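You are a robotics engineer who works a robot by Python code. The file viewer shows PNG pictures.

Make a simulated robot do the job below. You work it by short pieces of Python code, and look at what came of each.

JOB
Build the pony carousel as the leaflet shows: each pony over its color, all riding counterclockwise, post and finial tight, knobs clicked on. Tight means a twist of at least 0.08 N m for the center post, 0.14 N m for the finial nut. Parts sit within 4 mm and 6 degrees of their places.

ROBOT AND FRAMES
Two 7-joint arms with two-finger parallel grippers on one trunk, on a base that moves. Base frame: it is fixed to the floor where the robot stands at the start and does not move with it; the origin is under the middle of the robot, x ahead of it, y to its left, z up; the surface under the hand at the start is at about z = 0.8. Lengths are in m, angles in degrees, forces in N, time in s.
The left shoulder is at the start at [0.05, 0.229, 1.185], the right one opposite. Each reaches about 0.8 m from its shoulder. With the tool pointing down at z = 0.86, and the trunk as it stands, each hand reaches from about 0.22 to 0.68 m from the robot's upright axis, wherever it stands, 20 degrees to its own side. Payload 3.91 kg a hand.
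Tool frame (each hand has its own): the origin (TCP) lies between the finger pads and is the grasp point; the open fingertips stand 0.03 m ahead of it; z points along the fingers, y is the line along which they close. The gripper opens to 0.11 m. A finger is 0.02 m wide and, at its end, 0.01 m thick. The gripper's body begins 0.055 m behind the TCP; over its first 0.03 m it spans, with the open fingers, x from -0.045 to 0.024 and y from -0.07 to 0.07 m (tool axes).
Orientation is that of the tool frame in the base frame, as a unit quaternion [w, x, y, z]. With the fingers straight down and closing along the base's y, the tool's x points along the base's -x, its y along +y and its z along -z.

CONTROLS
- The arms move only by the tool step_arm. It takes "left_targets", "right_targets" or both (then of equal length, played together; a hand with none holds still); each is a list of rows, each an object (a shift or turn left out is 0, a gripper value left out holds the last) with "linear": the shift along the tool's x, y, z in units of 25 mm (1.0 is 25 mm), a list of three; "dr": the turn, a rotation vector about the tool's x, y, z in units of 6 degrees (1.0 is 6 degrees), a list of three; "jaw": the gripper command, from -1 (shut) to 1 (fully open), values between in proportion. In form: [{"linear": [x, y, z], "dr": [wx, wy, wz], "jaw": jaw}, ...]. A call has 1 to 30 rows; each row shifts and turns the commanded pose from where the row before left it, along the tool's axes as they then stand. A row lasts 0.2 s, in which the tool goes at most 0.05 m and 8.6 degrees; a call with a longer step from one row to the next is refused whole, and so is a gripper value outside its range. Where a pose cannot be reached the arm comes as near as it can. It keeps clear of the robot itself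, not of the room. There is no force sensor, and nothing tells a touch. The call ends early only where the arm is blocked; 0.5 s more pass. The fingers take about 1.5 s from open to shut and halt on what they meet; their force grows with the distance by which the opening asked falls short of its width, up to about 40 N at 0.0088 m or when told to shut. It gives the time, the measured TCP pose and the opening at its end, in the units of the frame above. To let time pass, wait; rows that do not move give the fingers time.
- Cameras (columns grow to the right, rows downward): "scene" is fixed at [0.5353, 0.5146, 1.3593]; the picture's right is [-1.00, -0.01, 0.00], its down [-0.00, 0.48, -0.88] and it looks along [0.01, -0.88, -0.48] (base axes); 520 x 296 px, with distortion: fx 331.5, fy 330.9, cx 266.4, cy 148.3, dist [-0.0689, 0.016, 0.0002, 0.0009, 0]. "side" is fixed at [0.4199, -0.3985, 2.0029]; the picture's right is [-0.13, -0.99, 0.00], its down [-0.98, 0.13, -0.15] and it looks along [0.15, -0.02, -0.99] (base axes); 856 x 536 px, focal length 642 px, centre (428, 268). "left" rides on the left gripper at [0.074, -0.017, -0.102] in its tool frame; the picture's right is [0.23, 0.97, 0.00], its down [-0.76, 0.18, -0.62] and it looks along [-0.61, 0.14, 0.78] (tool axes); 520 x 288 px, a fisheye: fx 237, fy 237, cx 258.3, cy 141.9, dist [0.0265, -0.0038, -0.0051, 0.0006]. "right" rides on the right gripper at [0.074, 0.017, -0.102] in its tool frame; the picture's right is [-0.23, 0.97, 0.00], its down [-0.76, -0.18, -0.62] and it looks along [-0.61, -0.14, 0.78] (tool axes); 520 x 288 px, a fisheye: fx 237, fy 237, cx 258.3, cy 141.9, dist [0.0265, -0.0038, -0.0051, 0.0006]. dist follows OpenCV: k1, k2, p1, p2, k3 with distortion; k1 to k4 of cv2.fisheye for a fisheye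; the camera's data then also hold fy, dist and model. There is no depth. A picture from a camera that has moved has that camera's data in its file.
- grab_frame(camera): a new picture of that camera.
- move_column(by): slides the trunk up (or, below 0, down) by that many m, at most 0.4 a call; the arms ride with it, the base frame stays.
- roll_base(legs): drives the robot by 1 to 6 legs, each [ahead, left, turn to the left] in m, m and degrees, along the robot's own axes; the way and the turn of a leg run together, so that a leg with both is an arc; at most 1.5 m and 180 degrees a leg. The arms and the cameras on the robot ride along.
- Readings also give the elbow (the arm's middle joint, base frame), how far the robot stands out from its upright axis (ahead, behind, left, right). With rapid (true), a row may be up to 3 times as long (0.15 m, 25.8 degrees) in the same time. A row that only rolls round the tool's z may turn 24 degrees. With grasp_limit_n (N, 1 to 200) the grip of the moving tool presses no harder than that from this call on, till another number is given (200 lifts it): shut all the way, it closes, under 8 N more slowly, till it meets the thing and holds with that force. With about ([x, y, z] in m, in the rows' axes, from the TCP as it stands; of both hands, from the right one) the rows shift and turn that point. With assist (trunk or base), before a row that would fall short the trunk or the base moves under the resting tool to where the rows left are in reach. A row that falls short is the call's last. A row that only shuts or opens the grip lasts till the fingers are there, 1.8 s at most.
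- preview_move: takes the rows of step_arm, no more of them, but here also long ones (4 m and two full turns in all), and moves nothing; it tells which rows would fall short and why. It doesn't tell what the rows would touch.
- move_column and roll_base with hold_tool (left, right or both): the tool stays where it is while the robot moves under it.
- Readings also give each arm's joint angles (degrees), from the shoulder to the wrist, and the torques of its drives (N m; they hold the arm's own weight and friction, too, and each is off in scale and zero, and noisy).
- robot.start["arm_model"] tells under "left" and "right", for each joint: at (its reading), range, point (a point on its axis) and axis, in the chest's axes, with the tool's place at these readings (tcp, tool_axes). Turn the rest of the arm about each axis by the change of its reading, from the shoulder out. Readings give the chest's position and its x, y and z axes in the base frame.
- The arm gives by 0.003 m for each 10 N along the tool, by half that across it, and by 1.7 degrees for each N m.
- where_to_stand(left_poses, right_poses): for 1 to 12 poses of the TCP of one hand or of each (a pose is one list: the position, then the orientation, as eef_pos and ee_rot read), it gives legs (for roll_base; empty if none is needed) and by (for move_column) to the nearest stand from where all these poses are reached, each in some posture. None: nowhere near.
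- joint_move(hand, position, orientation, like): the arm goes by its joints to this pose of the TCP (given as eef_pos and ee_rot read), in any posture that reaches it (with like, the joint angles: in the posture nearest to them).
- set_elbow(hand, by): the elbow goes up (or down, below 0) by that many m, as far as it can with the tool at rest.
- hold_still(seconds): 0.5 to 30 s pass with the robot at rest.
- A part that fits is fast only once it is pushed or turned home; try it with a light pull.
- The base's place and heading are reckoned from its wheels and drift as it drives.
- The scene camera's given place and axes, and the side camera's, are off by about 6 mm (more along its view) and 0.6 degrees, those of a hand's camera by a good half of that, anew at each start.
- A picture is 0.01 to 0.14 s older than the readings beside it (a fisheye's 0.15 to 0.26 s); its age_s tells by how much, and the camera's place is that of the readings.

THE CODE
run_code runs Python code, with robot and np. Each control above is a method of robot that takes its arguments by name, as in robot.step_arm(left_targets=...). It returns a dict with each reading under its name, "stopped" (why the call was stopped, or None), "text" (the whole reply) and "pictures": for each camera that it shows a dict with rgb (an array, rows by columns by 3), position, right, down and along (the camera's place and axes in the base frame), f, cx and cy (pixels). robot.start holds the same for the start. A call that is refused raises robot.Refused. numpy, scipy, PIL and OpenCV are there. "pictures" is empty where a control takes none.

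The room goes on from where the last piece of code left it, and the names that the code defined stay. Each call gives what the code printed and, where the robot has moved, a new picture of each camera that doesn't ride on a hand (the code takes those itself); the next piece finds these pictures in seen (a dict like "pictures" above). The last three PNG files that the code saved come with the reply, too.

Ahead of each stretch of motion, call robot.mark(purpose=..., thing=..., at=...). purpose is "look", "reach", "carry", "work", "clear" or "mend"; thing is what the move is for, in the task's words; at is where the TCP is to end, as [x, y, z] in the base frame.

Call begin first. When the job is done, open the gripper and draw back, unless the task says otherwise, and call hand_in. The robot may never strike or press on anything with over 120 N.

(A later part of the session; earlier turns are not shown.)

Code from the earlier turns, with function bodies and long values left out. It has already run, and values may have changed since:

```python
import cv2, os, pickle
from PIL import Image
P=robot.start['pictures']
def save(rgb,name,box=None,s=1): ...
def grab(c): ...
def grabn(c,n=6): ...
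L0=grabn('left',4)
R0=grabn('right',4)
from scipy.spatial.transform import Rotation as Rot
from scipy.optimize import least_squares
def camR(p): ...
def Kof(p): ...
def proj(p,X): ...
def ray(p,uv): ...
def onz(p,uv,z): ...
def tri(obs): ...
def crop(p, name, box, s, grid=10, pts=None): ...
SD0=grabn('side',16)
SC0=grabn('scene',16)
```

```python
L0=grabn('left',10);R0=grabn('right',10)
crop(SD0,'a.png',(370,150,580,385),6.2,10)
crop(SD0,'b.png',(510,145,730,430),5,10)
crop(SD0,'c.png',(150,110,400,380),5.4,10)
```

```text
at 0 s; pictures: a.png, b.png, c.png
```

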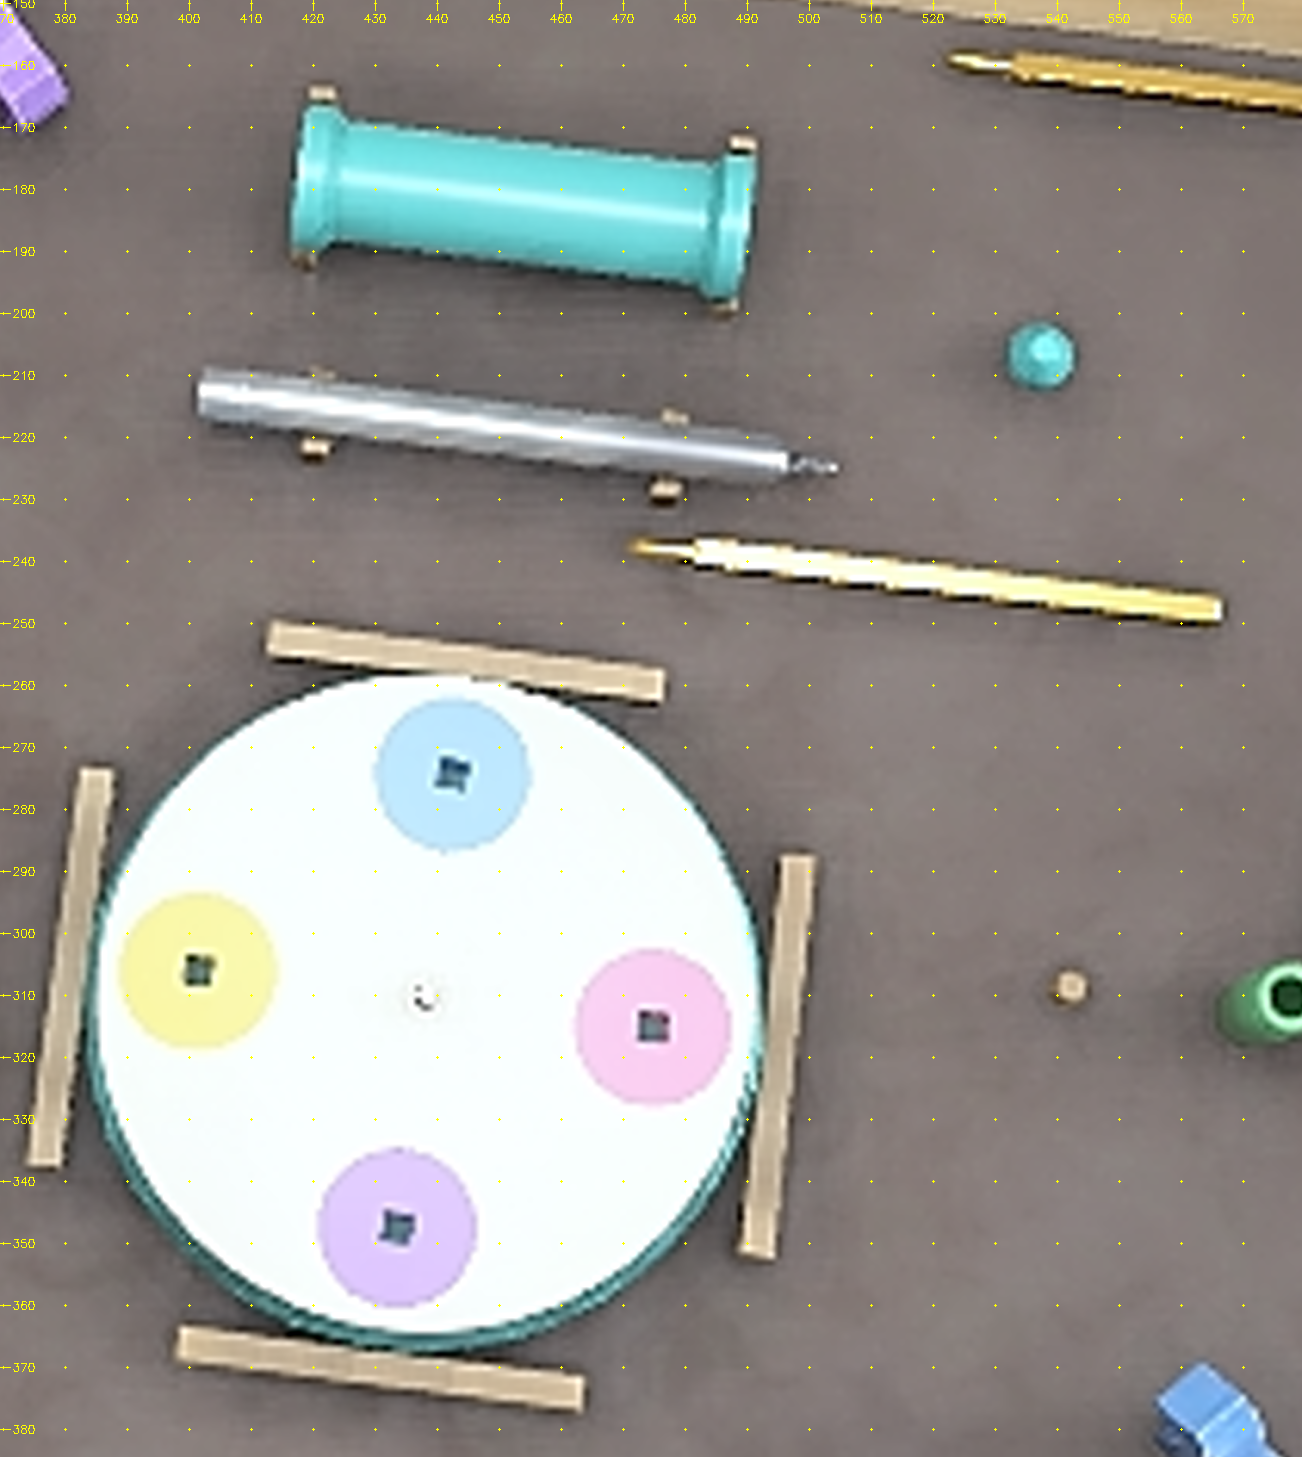

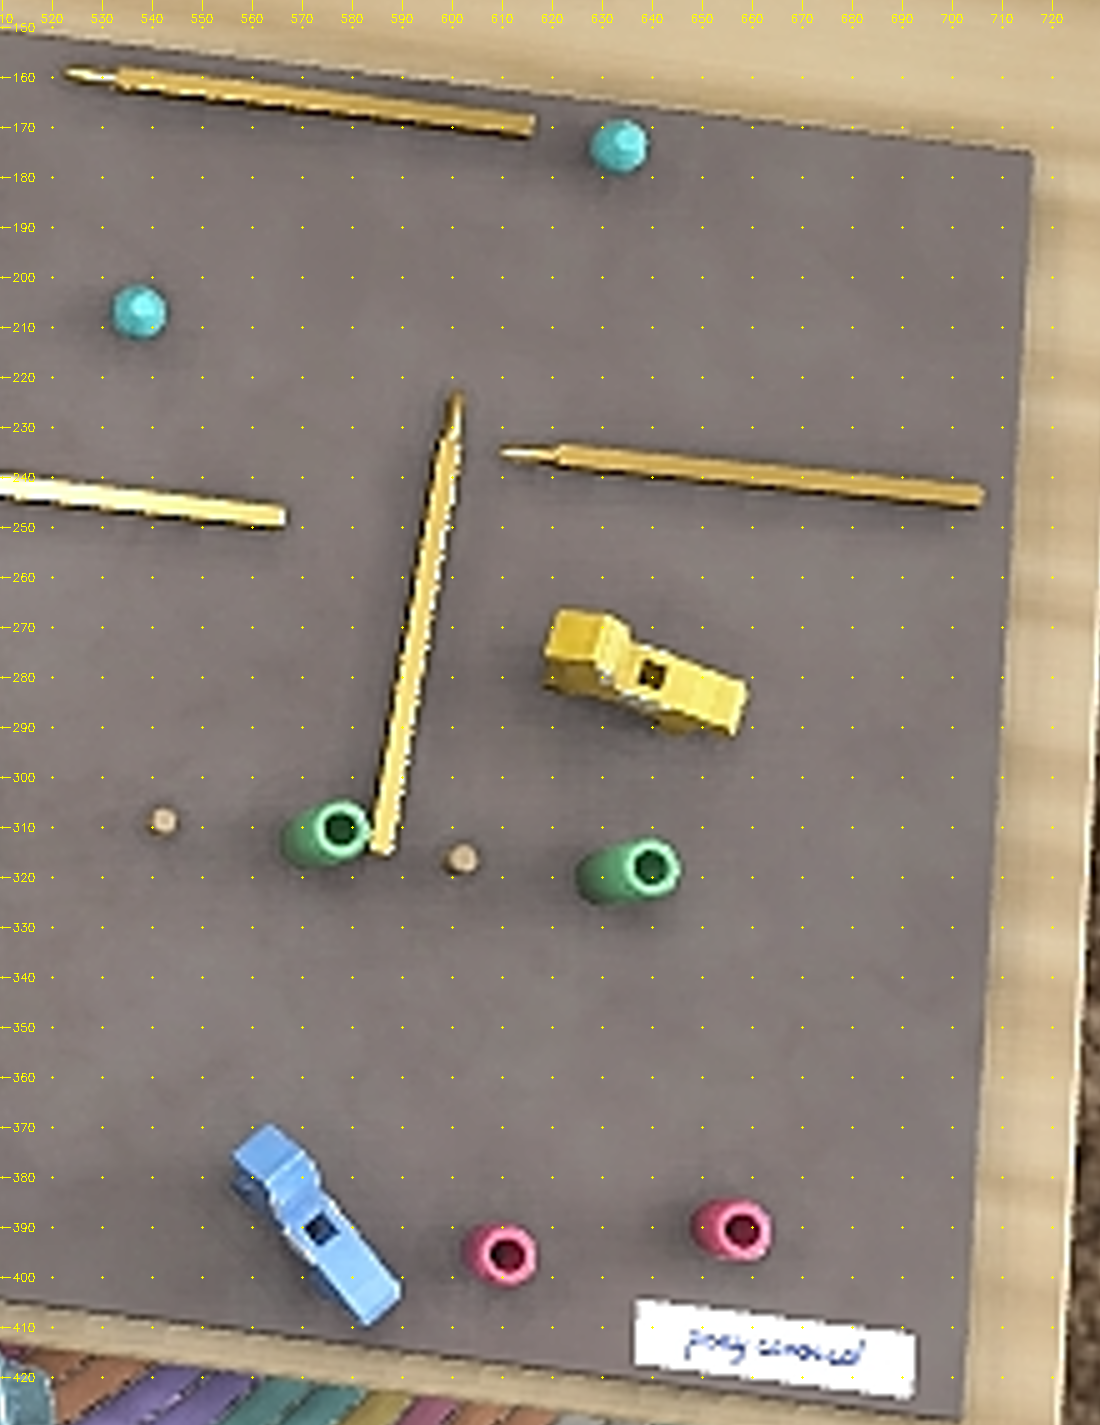

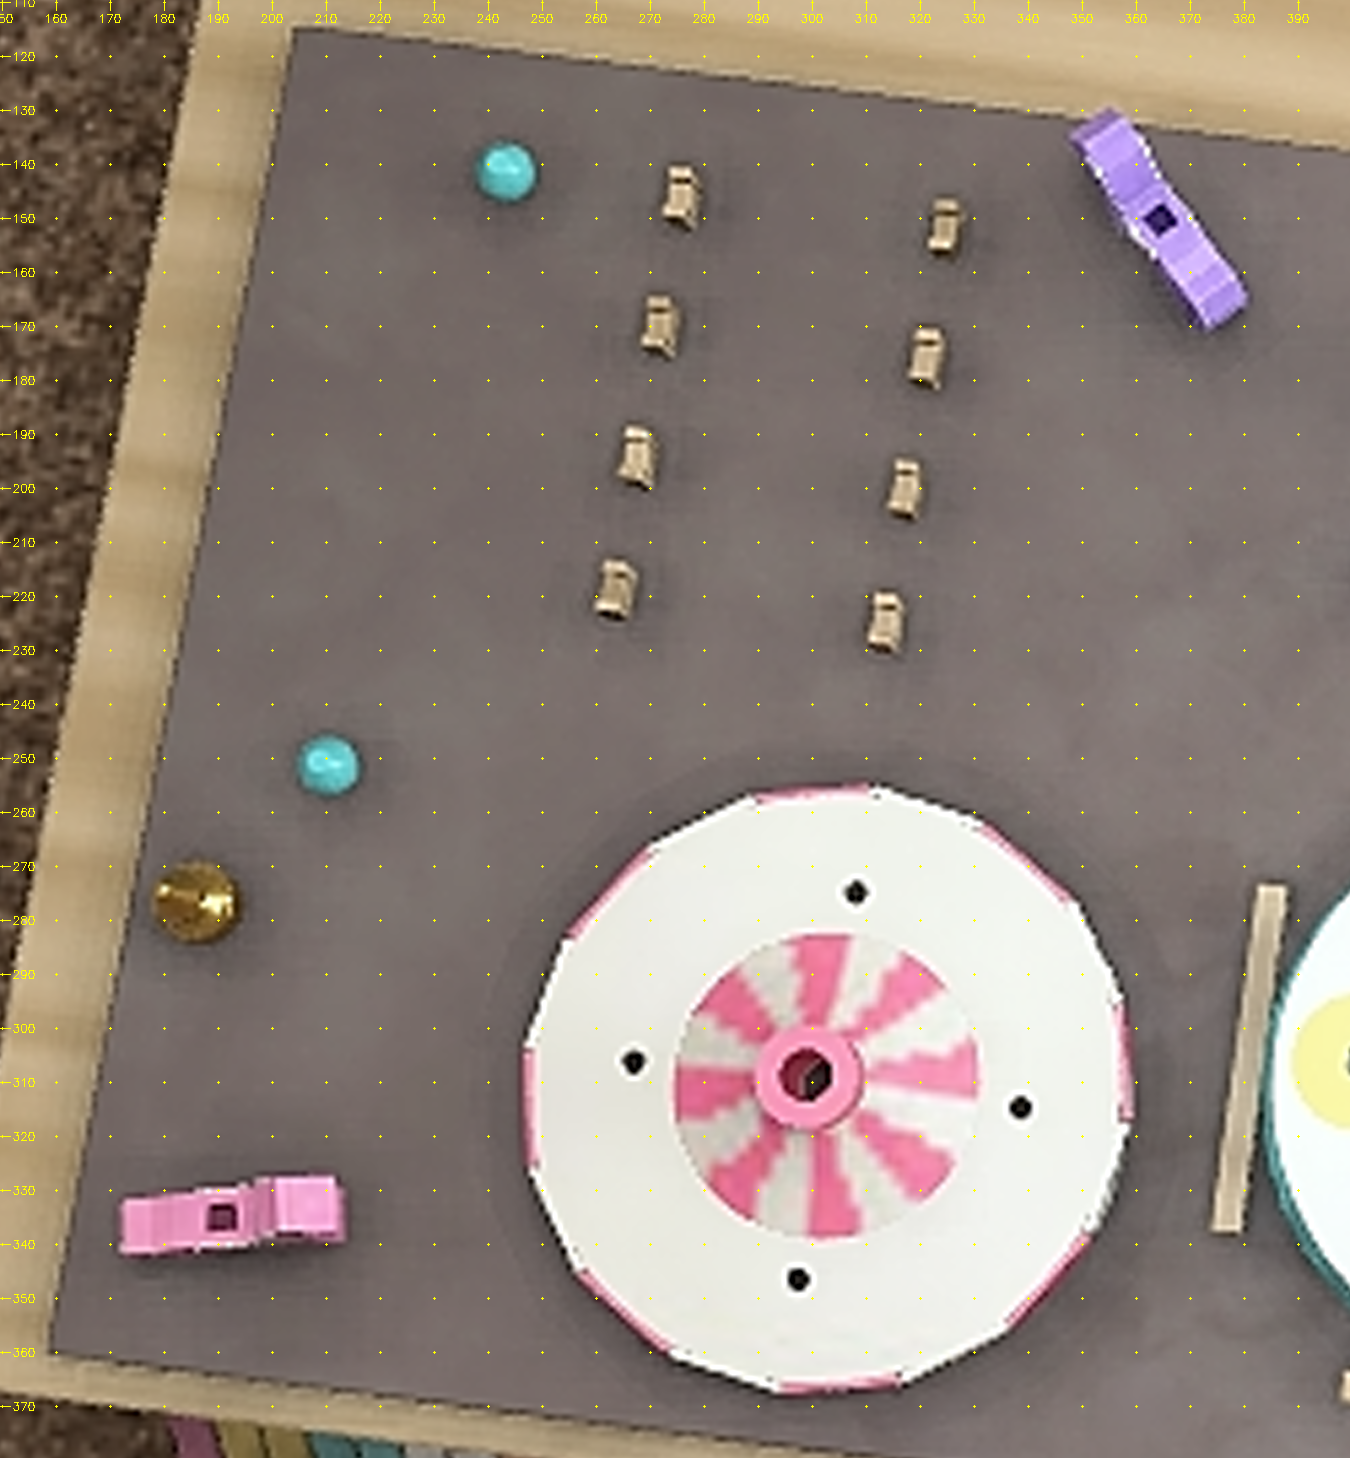

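```python
crop(SC0,'a.png',(170,85,345,185),9,10)
crop(SC0,'b.png',(75,140,310,296),6.5,10)
crop(R0,'c.png',(40,40,340,190),5.3,10)
```

```text
at 0 s; pictures: a.png, b.png, c.png
```

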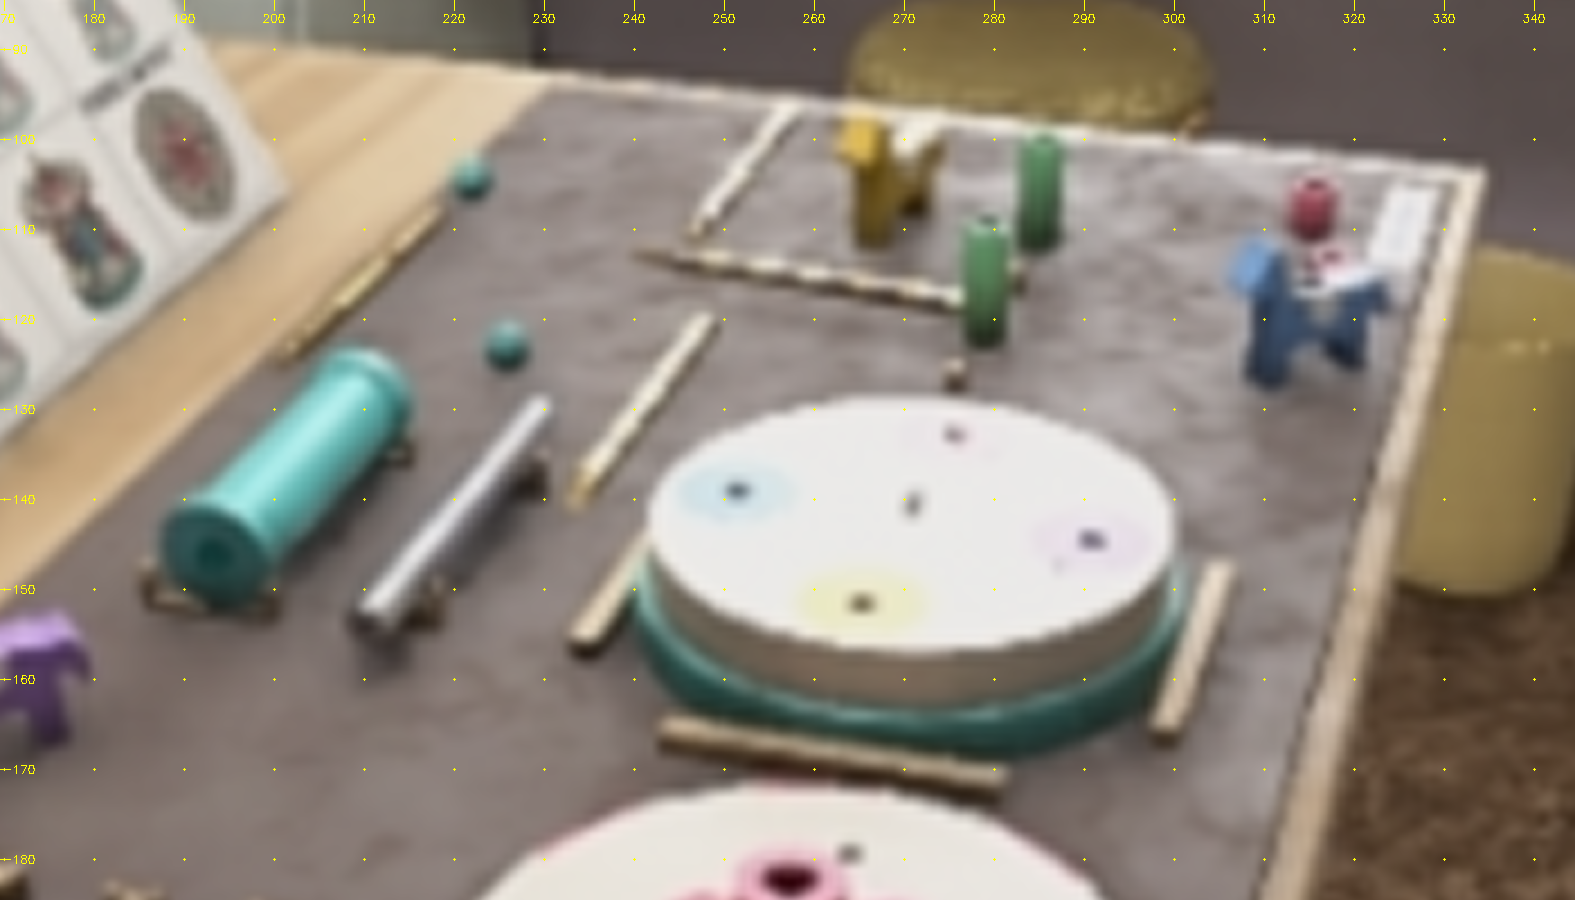

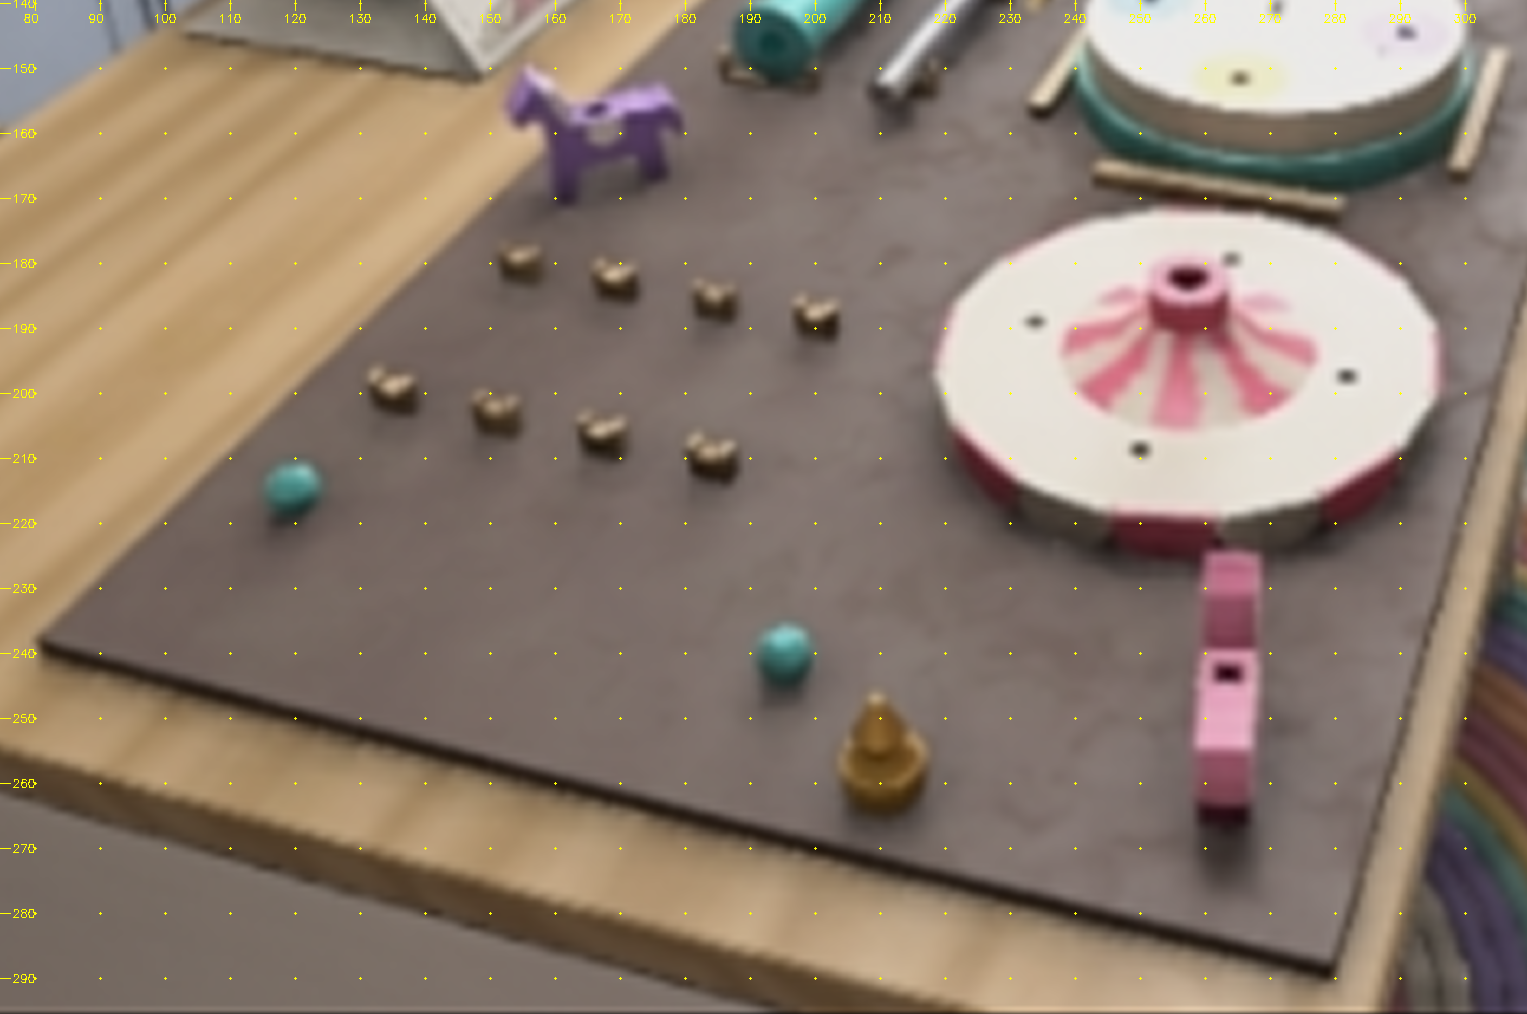

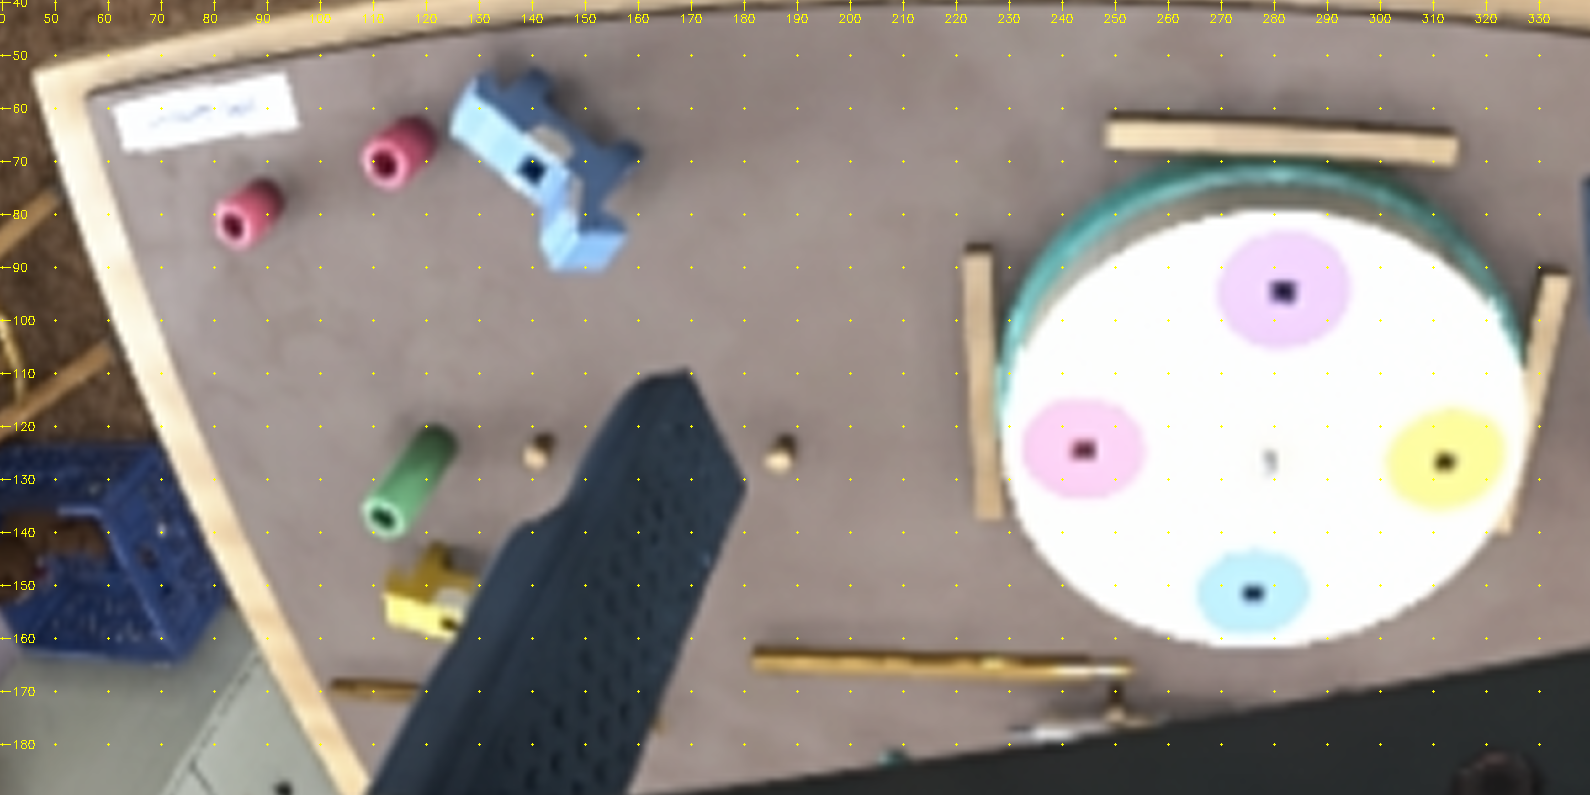

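```python
crop(R0,'a.png',(330,55,500,165),9,10)
crop(L0,'b.png',(0,15,160,165),9,10)
crop(L0,'c.png',(120,50,320,190),7.5,10)
```

```text
at 0 s; pictures: a.png, b.png, c.png
```

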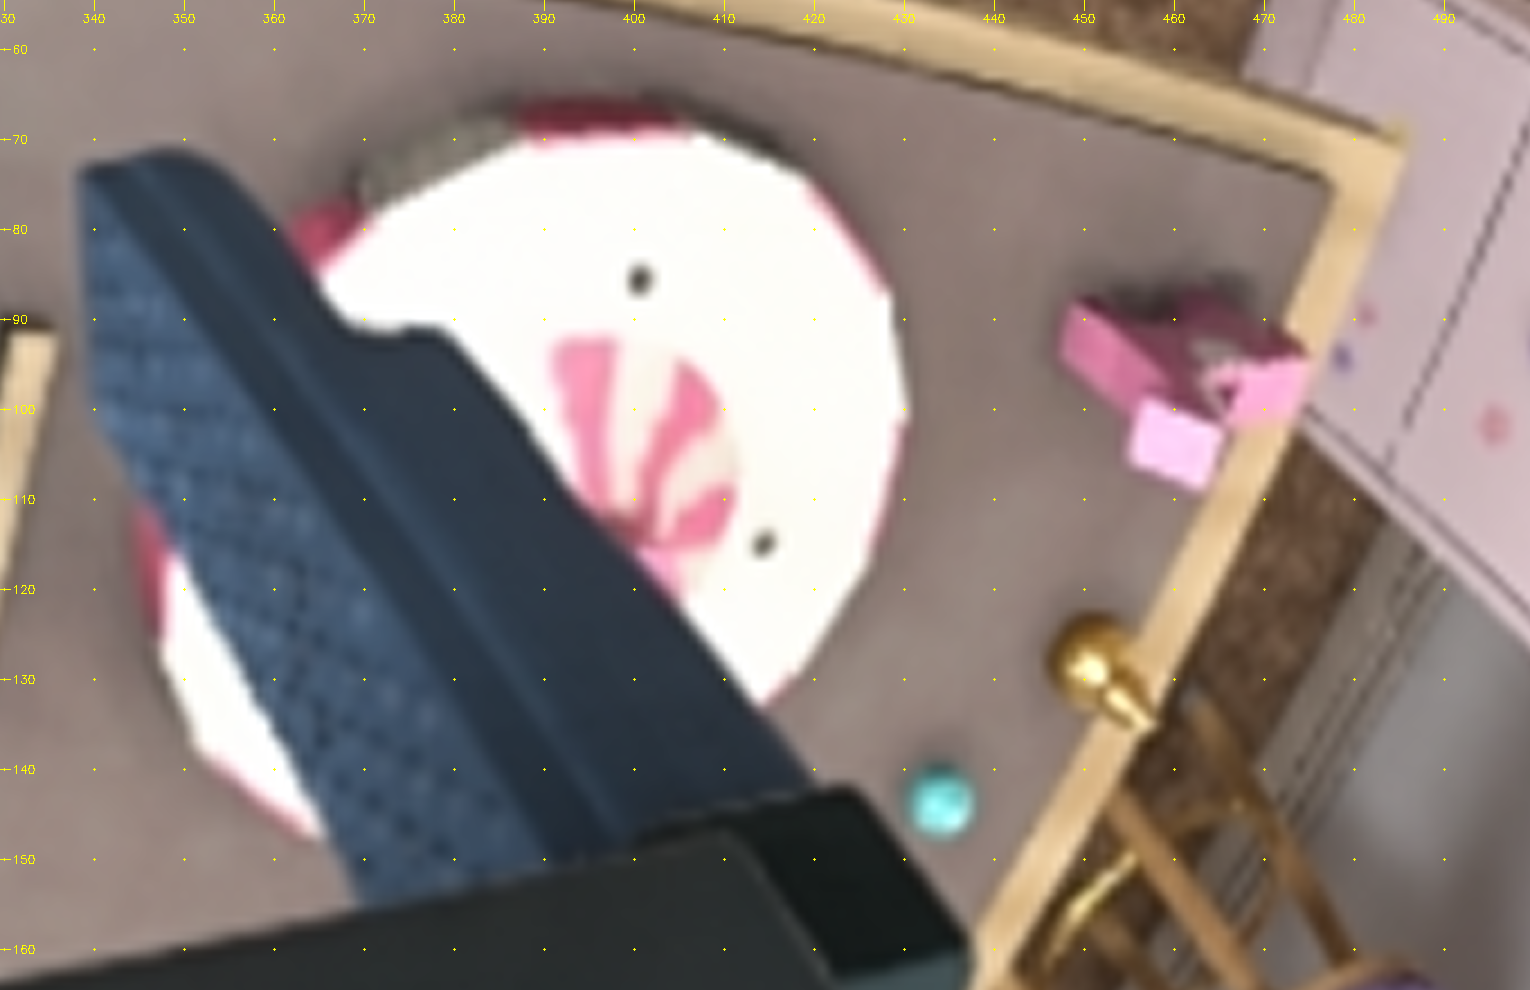

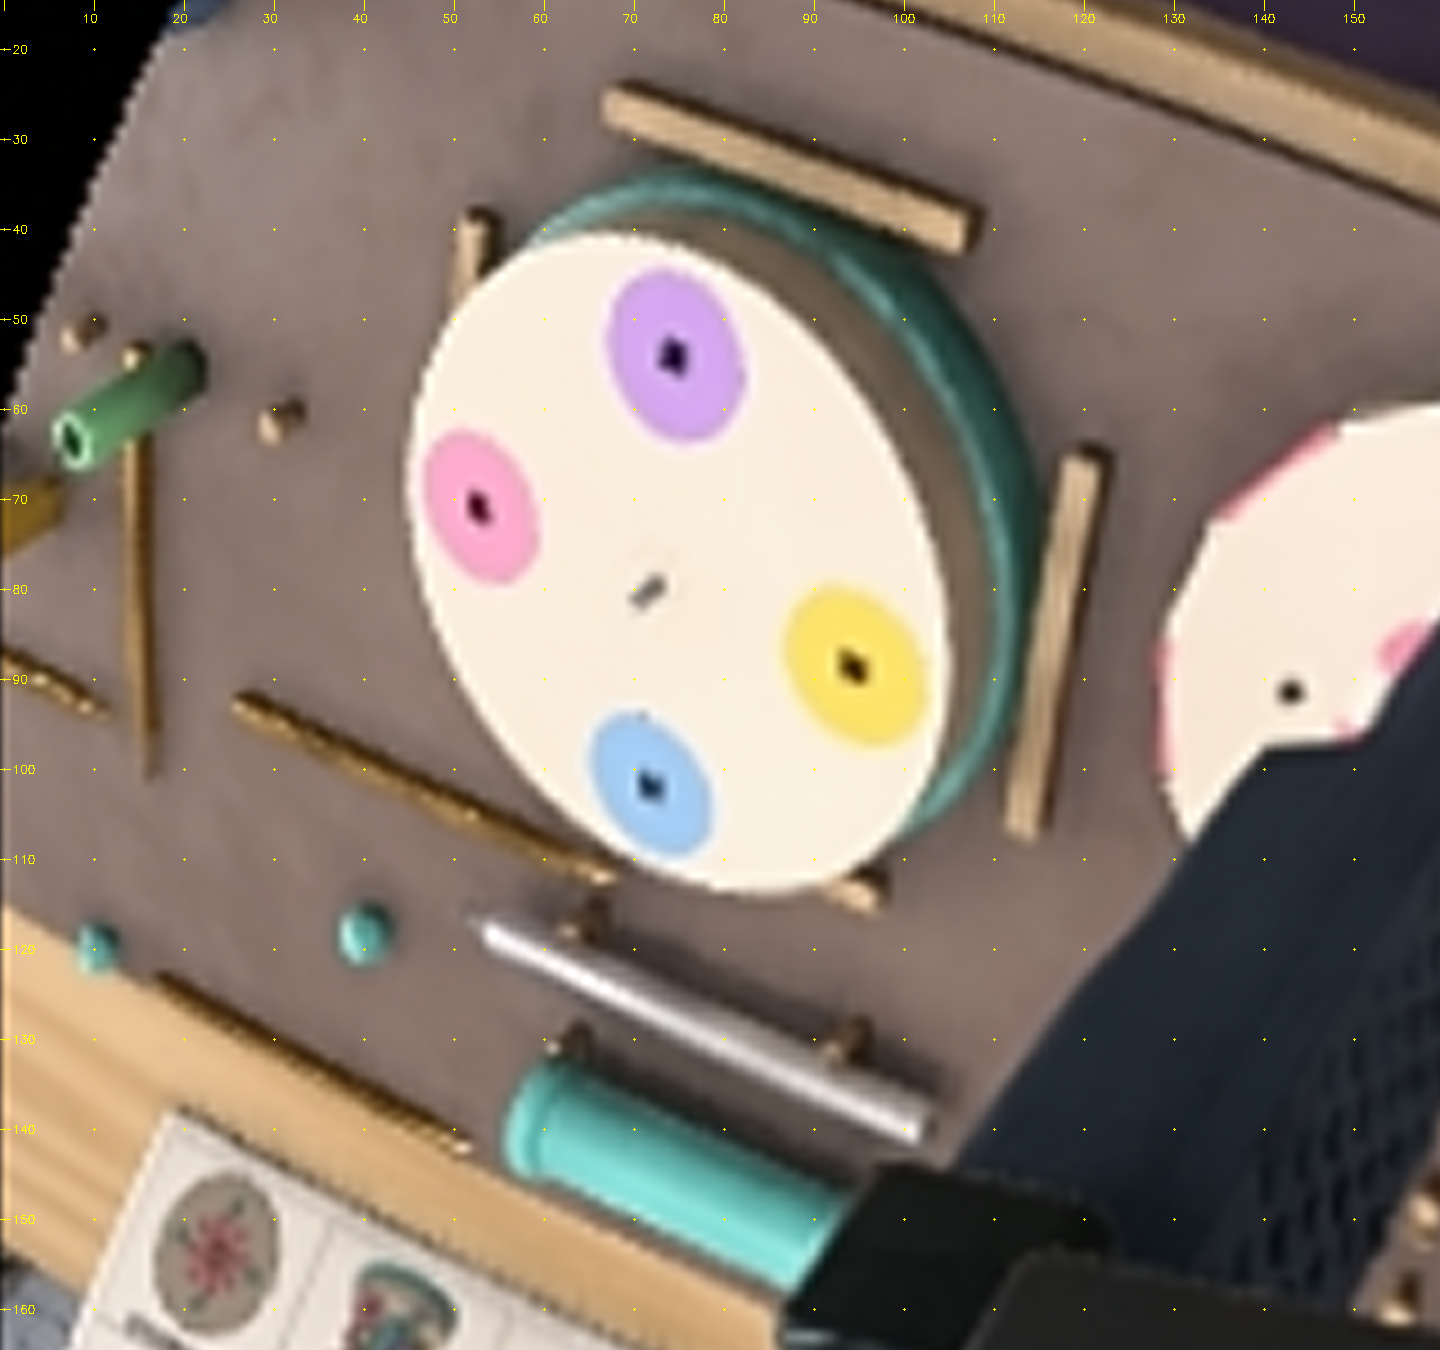

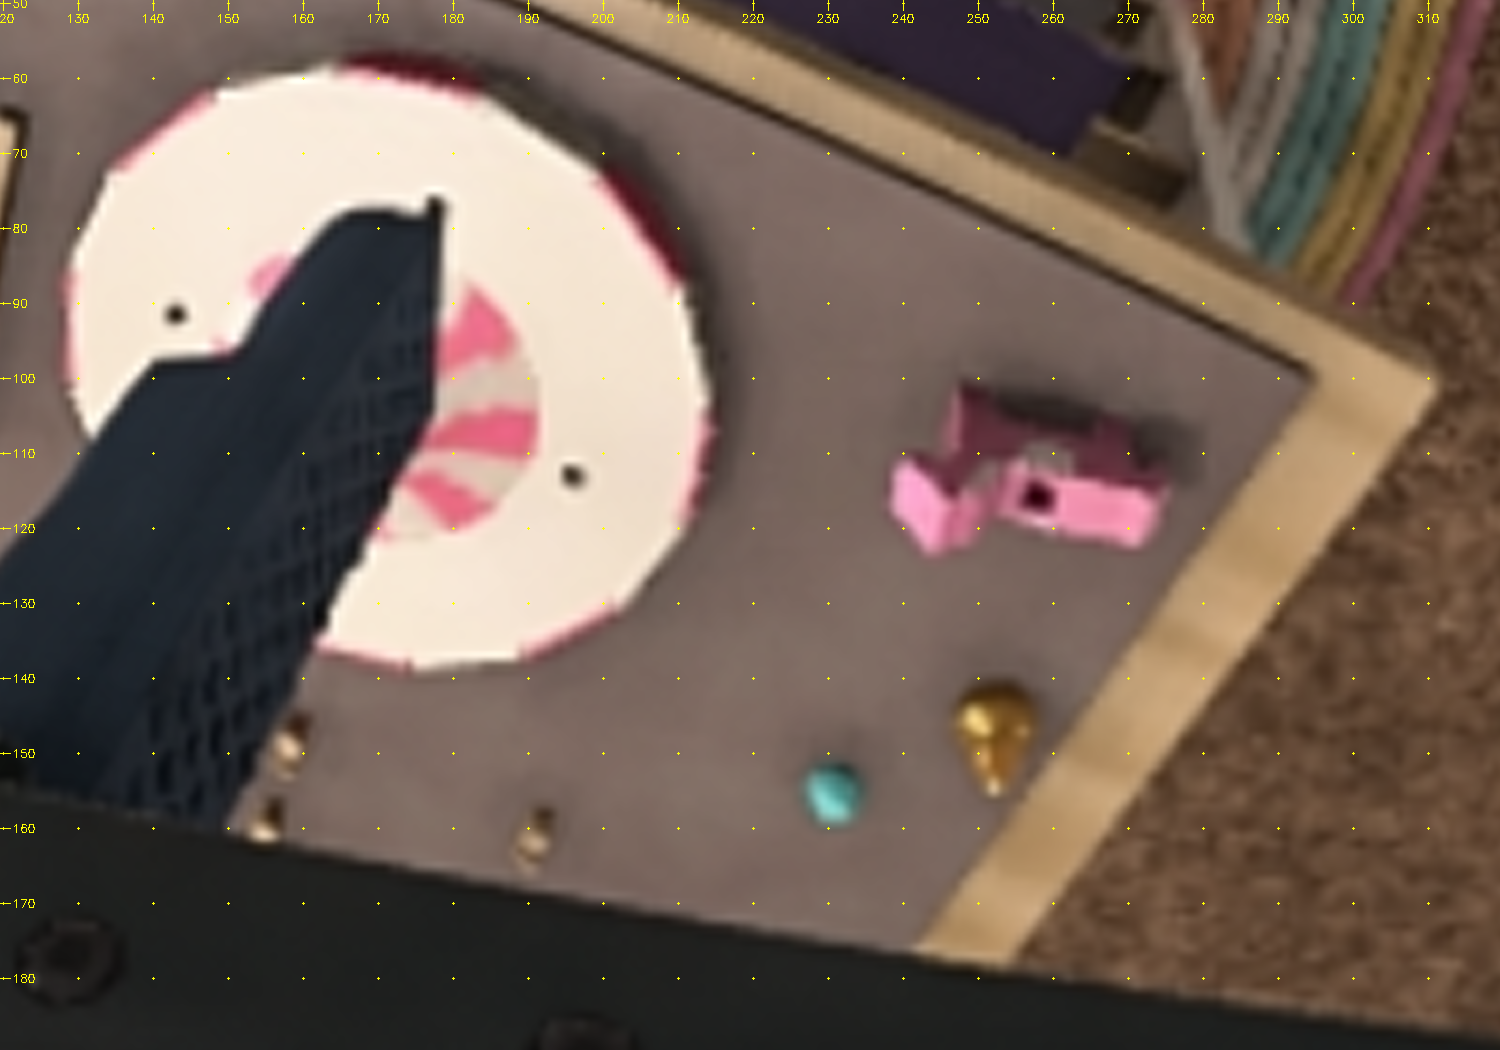

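```python
def lin(rgb): return (rgb.astype(float)/255)**2.2
def dark(p,uv,r=3.5,it=3,frac=0.25,ch=None):
    g=p['rgb'].astype(float); g=g.mean(2) if ch is None else g[...,ch]
    u,v=uv
    for i in range(it):
        y,x=np.mgrid[int(v-r-3):int(v+r+4),int(u-r-3):int(u+r+4)]
        d=np.hypot(x-u,y-v); G=g[y,x]
        bg=np.median(G[(d>r-0.5)&(d<r+1)]); w=np.clip(bg-G,0,None)*(d<=r); w=np.clip(w-frac*w.max(),0,None)
        u,v=(w*x).sum()/w.sum(),(w*y).sum()/w.sum()
    return np.array([u,v])
def blob(p,uv,fn,r=8,it=3,lo=.3,hi=.7):
    F=fn(p['rgb'].astype(float)); u,v=uv
    for i in range(it):
        y,x=np.mgrid[int(v-r-1):int(v+r+2),int(u-r-1):int(u+r+2)]
        y=np.clip(y,0,F.shape[0]-1);x=np.clip(x,0,F.shape[1]-1)
        d=np.hypot(x-u,y-v); G=F[y,x]; bg=np.median(G[(d>r-1)&(d<r+1)]); mx=np.percentile(G[d<r*.5],60)
        w=np.clip(((G-bg)/(mx-bg)-lo)/(hi-lo),0,1)*(d<=r)
        u,v=(w*x).sum()/w.sum(),(w*y).sum()/w.sum()
    return np.array([u,v])
teal=lambda a:(a[...,1]-a[...,0])/(a.sum(2)+60)
VIEWS={'SD0':('side',SD0),'SC0':('scene',SC0),'L0':('left',L0),'R0':('right',R0)}
OBS=[] # view, point, uv, sigma
def add(v,n,uv,s=.25): OBS.append((v,n,np.array(uv,float),s))
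D={'SD0':{'sB':(442.5,274.3),'sY':(401.6,306),'sK':(474.8,315),'sP':(433.6,347.5),'cF':(308.2,274.8),'cL':(267,306.2),'cR':(338.6,314.7),'cN':(297.4,346.5)},
'SC0':{'sB':(251.5,139),'sY':(265.3,151.5),'sK':(275.6,132.7),'sP':(290.8,144.5),'cF':(233.8,189),'cL':(250,208.6),'cR':(264,179.3),'cN':(281.7,197.3)},
'R0':{'sB':(276,151.6),'sY':(312.2,126.7),'sK':(244.2,124.5),'sP':(281.8,94.6),'cL':(414.4,115),'cN':(400.6,85.6)},
'L0':{'sB':(71.9,102),'sY':(94.3,88.7),'sK':(52.7,71),'sP':(74.3,54.2),'cL':(195.9,113),'cR':(143,91.4)}}
for v in D:
    for n,uv in D[v].items():
        c=dark(VIEWS[v][1],uv,r=4.2 if v in('SD0','R0') else 3.3); add(v,n,c,.2)
K={'SD0':{'k1':(243.4,141.4),'k2':(210.5,251.3),'k3':(537.5,207),'k4':(633.6,173.8)},
'SC0':{'k1':(119.6,214.6),'k2':(195.3,240.2),'k3':(225.8,123),'k4':(221.9,104.5)},
'R0':{'k2':(434,143.6)},'L0':{'k2':(230.7,155.4),'k3':(40.3,118.3),'k4':(10.5,119.8)}}
for v in K:
    for n,uv in K[v].items():
        c=blob(VIEWS[v][1],uv,teal,r=8 if v=='SD0' else 6); print(v,n,uv,c.round(2)); add(v,n,c,.3)
H={'SD0':{'hK':(190.7,335),'hP':(364.4,150),'hB':(573.6,390.4),'hY':(640,279.4),'r1':(611,395.5),'r2':(658,390.5),'g1':(577.7,310.3),'g2':(639.8,318),'hub':(298.7,308.4),'fin':(183.6,276.3)},
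'SC0':{'hK':(263.5,243),'hP':(166.4,156.3),'hub':(257.3,182.2),'g1':(279.2,109.2),'fin':(209.5,246.5),'r2':(315.6,104.8)},
'R0':{'hB':(140.2,71.7),'r1':(112.4,70.4),'r2':(83.6,82),'g2':(111.9,137.2),'hY':(124.5,157.2),'fin':(457.2,135)},
'L0':{'hK':(258,115.7),'g1':(7.6,63.4),'fin':(252.1,155)}}
for v in H:
    for n,uv in H[v].items(): add(v,n,uv,.35 if n!='fin' else .7)
for v,n,uv in [('SD0','m1',(158.6,360.4)),('SC0','m1',(279.7,287.8)),('L0','m1',(295,100)),('R0','m1',(478,75.2)),
               ('SD0','m2',(203.8,115)),('SC0','m2',(80.8,237.8)),('SD0','m3',(716,175.2)),('SC0','m3',(231,94.3)),('SD0','m4',(702,429)),('R0','m4',(55.7,57.2))]: add(v,n,uv,.6)
CORR={c:np.zeros(6) for c in ['side','scene','left','right']}
def corrected(p,c,e=None):
    x=CORR[c] if isinstance(c,str) else c
    R=camR(p); q=dict(p); pos=p['position']+R@x[:3]; R2=R@Rot.from_rotvec(x[3:]).as_matrix()
    if e is not None: pos=pos+e[:3]; R2=Rot.from_rotvec(e[3:]).as_matrix()@R2
    q['position']=pos; q['right'],q['down'],q['along']=R2.T
    return q
PT={}; VE={}
LEVEL=[['sB','sY','sK','sP'],['k1','k2','k3','k4'],['m1','m2','m3','m4'],['hK','hP','hB','hY'],['r1','r2'],['g1','g2']]
def BA(verbose=True,extra=None):
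    global PT,VE
    names=sorted({o[1] for o in OBS}); cams=list(CORR); hv=[v for v in VIEWS if VIEWS[v][0] in('left','right')]
    X0=[]
    for n in names:
        ob=[(corrected(VIEWS[v][1],VIEWS[v][0]),uv) for v,m,uv,s in OBS if m==n]
        X0.append(PT[n] if n in PT else (tri(ob)[0] if len(ob)>1 else onz(ob[0][0],ob[0][1],.82)[0]))
    x0=np.r_[np.concatenate([CORR[c] for c in cams]),np.concatenate([VE.get(v,np.zeros(6)) for v in hv]),np.ravel(X0)]
    byv={v:([names.index(o[1]) for o in OBS if o[0]==v],np.array([o[2] for o in OBS if o[0]==v]),np.array([o[3] for o in OBS if o[0]==v])) for v in VIEWS}
    n1=24+6*len(hv)
    def res(x,det=False):
        C=dict(zip(cams,x[:24].reshape(4,6))); E=dict(zip(hv,x[24:n1].reshape(-1,6))); X=x[n1:].reshape(-1,3); r=[];dd={}
        for v,(c,p) in VIEWS.items():
            i,uv,s=byv[v]
            if not len(i): continue
            e=proj(corrected(p,C[c],E.get(v)),X[i])-uv; r.append((e/s[:,None]).ravel()); dd[v]=(i,e)
        if det: return dd
        for c in cams:
            k=1 if c in('side','scene') else .55
            r.append(C[c]/(k*np.array([.004,.004,.007,.007,.007,.007])))
        for v in hv: r.append(E[v]/np.array([.0004]*3+[.0012]*3))
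        for g in LEVEL:
            z=X[[names.index(n) for n in g if n in names],2]; r.append((z-z.mean())/.0002)
        if extra: r.append(extra(dict(zip(names,X)),C))
        return np.concatenate(r)
    s=least_squares(res,x0,x_scale=.001,loss='soft_l1',f_scale=2)
    x=s.x
    for c,y in zip(cams,x[:24].reshape(4,6)): CORR[c]=y
    VE=dict(zip(hv,x[24:n1].reshape(-1,6))); PT.update(dict(zip(names,x[n1:].reshape(-1,3))))
    cov=np.linalg.pinv(s.jac.T@s.jac); sd=np.sqrt(np.diag(cov))
    if verbose:
        print('cost',s.cost,len(s.fun)-len(x))
        for j,c in enumerate(cams): print(c,(CORR[c][:3]*1e3).round(1),np.degrees(CORR[c][3:]).round(2),'+-',(sd[6*j:6*j+3]*1e3).round(1),np.degrees(sd[6*j+3:6*j+6]).round(2))
        for v,(i,e) in res(x,True).items():
            print(v,'rms',np.sqrt((e**2).mean()).round(2),[(names[k],ee.round(1).tolist()) for k,ee in zip(i,e) if np.abs(ee).max()>.7], (VE[v][:3]*1e3).round(1) if v in VE else '')
        if verbose>1:
            for j,n in enumerate(names): print(n,PT[n].round(4),(sd[n1+3*j:n1+3*j+3]*1e3).round(1))
BA(2)
```

```text
SD0 k1 (243.4, 141.4) [243.35 141.41]
SD0 k2 (210.5, 251.3) [210.5  251.31]
SD0 k3 (537.5, 207) [537.32 207.11]
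SD0 k4 (633.6, 173.8) [633.41 174.02]
SC0 k1 (119.6, 214.6) [119.6  214.77]
SC0 k2 (195.3, 240.2) [195.3  240.31]
SC0 k3 (225.8, 123) [225.84 122.8 ]
SC0 k4 (221.9, 104.5) [222.05 104.31]
R0 k2 (434, 143.6) [433.89 143.43]
L0 k2 (230.7, 155.4) [230.65 155.34]
L0 k3 (40.3, 118.3) [ 40.04 118.47]
L0 k4 (10.5, 119.8) [ 10.36 119.82]
cost 19.396124271111944 92
side [ 1.3 -2.5  0.3] [0.08 0.1  0.07] +- [3.1 3.4 4.4] [0.18 0.17 0.14]
scene [ 2.1 -0.4 -5.9] [-0.61  0.29 -0.41] +- [2.9 2.7 4.4] [0.09 0.14 0.14]
left [-0.7 -1.6 -2.7] [ 0.09 -0.2   0.19] +- [1.8 1.8 2.5] [0.16 0.15 0.13]
right [1.5 0.8 2.8] [-0.19  0.07 -0.07] +- [2.  1.8 2.5] [0.18 0.14 0.13]
SD0 rms 0.34 [('fin', [-2.1, -1.1])] 
SC0 rms 0.2 [('fin', [0.9, -0.2])] 
L0 rms 0.28 [('fin', [-0.8, -1.1])] [-0.1 -0.  -0. ]
R0 rms 0.13 [] [ 0.  0. -0.]
cF [ 0.6221 -0.205   0.8246] [2.7 1.9 3.3]
cL [ 0.5743 -0.1238  0.8247] [2.6 1.9 3.3]
cN [ 0.4936 -0.1711  0.8245] [2.3 1.9 3.3]
cR [ 0.5413 -0.2523  0.824 ] [2.5 1.9 3.3]
fin [0.6501 0.0212 0.8423] [3.  2.6 3.6]
g1 [ 0.4872 -0.6807  0.8593] [2.7 3.4 3.3]
g2 [ 0.4584 -0.7882  0.8593] [2.8 3.9 3.3]
hB [ 0.3488 -0.6525  0.8451] [2.5 3.2 3.3]
hK [0.5387 0.0122 0.8451] [2.5 2.2 3.2]
hP [ 0.84   -0.3388  0.8451] [3.8 2.4 3.3]
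hY [ 0.5281 -0.8063  0.8451] [3.  4.1 3.3]
hub [ 0.5581 -0.1878  0.8605] [2.5 1.9 3.3]
k1 [ 0.9012 -0.1067  0.8118] [4.  2.4 3.5]
k2 [ 0.6939 -0.0256  0.8118] [3.  2.2 3.5]
k3 [ 0.6949 -0.6501  0.8118] [3.4 3.4 3.5]
k4 [ 0.734  -0.8438  0.8118] [3.8 4.4 3.5]
m1 [0.5048 0.0903 0.8017] [2.5 2.5 3.6]
m2 [ 0.9694 -0.0329  0.8017] [4.5 2.8 3.6]
m3 [ 0.7125 -1.0058  0.8017] [4.2 5.6 3.6]
m4 [ 0.2457 -0.882   0.8017] [3.  4.7 3.6]
r1 [ 0.3296 -0.7208  0.8295] [2.6 3.6 3.5]
r2 [ 0.3267 -0.8064  0.8295] [2.7 4.1 3.5]
sB [ 0.586  -0.4511  0.848 ] [2.8 2.3 3.2]
sK [ 0.5047 -0.4983  0.848 ] [2.6 2.5 3.2]
sP [ 0.4573 -0.4169  0.848 ] [2.4 2.2 3.2]
sY [ 0.5389 -0.3699  0.848 ] [2.5 2.1 3.2]
at 0 s; pictures: none, as the robot has not moved
```

```python
crop(SC0,'a.png',(280,0,520,296),4.5,20)
crop(SD0,'b.png',(0,340,600,536),2.6,20)
crop(L0,'c.png',(40,0,340,110),5,20)
th=np.radians(-14.95); U=np.array([np.cos(th),np.sin(th),0]); V=np.array([-np.sin(th),np.cos(th),0]); Z=np.array([0,0,1.])
def T(X): X=np.array(X); return np.stack([X@U,X@V,X@Z],-1)
def W(u,v,z): return u*U+v*V+z*Z
for n in PT: print(n,T(PT[n]).round(4))
sd=corrected(SD0,'side'); sc=corrected(SC0,'scene')
for n,uv,z in [('post0',(401.5,213.3),.826),('post1',(496.5,223.8),.826),('post2',(504.6,224.8),.826),('sl0',(417.6,178),.83),('sl1',(490.4,185.6),.83),
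 ('p1tip',(471,237.5),.806),('p1sh',(481.5,238.5),.806),('p1b',(566.3,247.8),.806),('p2tip',(522.5,159),.806),('p2b',(616.3,170),.806),('p3tip',(601.3,222.6),.806),('p3b',(585.8,315.2),.806),('p4tip',(609.6,235),.806),('p4b',(706,243.8),.806),('tabcorner',(138,367),.8),('tab2',(722,438),.8),('leaf0',(417,104),.8),('leaf1',(630,129),.8)]:
    print(n,T(onz(sd,uv,z)[0]).round(4))
```

```text
cF [ 0.6539 -0.0375  0.8246]
cL [0.5868 0.0285 0.8247]
cN [ 0.521  -0.038   0.8245]
cR [ 0.5881 -0.1041  0.824 ]
fin [0.6226 0.1882 0.8423]
g1 [ 0.6463 -0.5319  0.8593]
g2 [ 0.6462 -0.6432  0.8593]
hB [ 0.5053 -0.5405  0.8451]
hK [0.5173 0.1507 0.8451]
hP [ 0.899  -0.1106  0.8451]
hY [ 0.7182 -0.6428  0.8451]
hub [ 0.5876 -0.0375  0.8605]
k1 [0.8983 0.1294 0.8118]
k2 [0.677  0.1543 0.8118]
k3 [ 0.8391 -0.4488  0.8118]
k4 [ 0.9268 -0.6259  0.8118]
m1 [0.4644 0.2175 0.8017]
m2 [0.945  0.2183 0.8017]
m3 [ 0.9478 -0.7879  0.8017]
m4 [ 0.465  -0.7887  0.8017]
r1 [ 0.5044 -0.6114  0.8295]
r2 [ 0.5237 -0.6948  0.8295]
sB [ 0.6826 -0.2847  0.848 ]
sK [ 0.6161 -0.3513  0.848 ]
sP [ 0.5494 -0.2848  0.848 ]
sY [ 0.616  -0.2183  0.848 ]
post0 [ 0.7913 -0.1943  0.826 ]
post1 [ 0.7934 -0.3738  0.826 ]
post2 [ 0.7934 -0.3891  0.826 ]
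sl0 [ 0.862  -0.2159  0.83  ]
sl1 [ 0.8644 -0.3541  0.83  ]
p1tip [ 0.7656 -0.3302  0.806 ]
p1sh [ 0.7662 -0.3502  0.806 ]
p1b [ 0.7683 -0.5119  0.806 ]
p2tip [ 0.9323 -0.4117  0.806 ]
p2b [ 0.9329 -0.594   0.806 ]
p3tip [ 0.8254 -0.5738  0.806 ]
p3b [ 0.6453 -0.5597  0.806 ]
p4tip [ 0.8032 -0.5915  0.806 ]
p4b [ 0.809  -0.7747  0.806 ]
tabcorner [0.4475 0.2536 0.8   ]
tab2 [ 0.4534 -0.8268  0.8   ]
leaf0 [ 1.021 -0.194  0.8  ]
leaf1 [ 1.0217 -0.6158  0.8   ]
at 0 s; pictures: a.png, b.png, c.png
```

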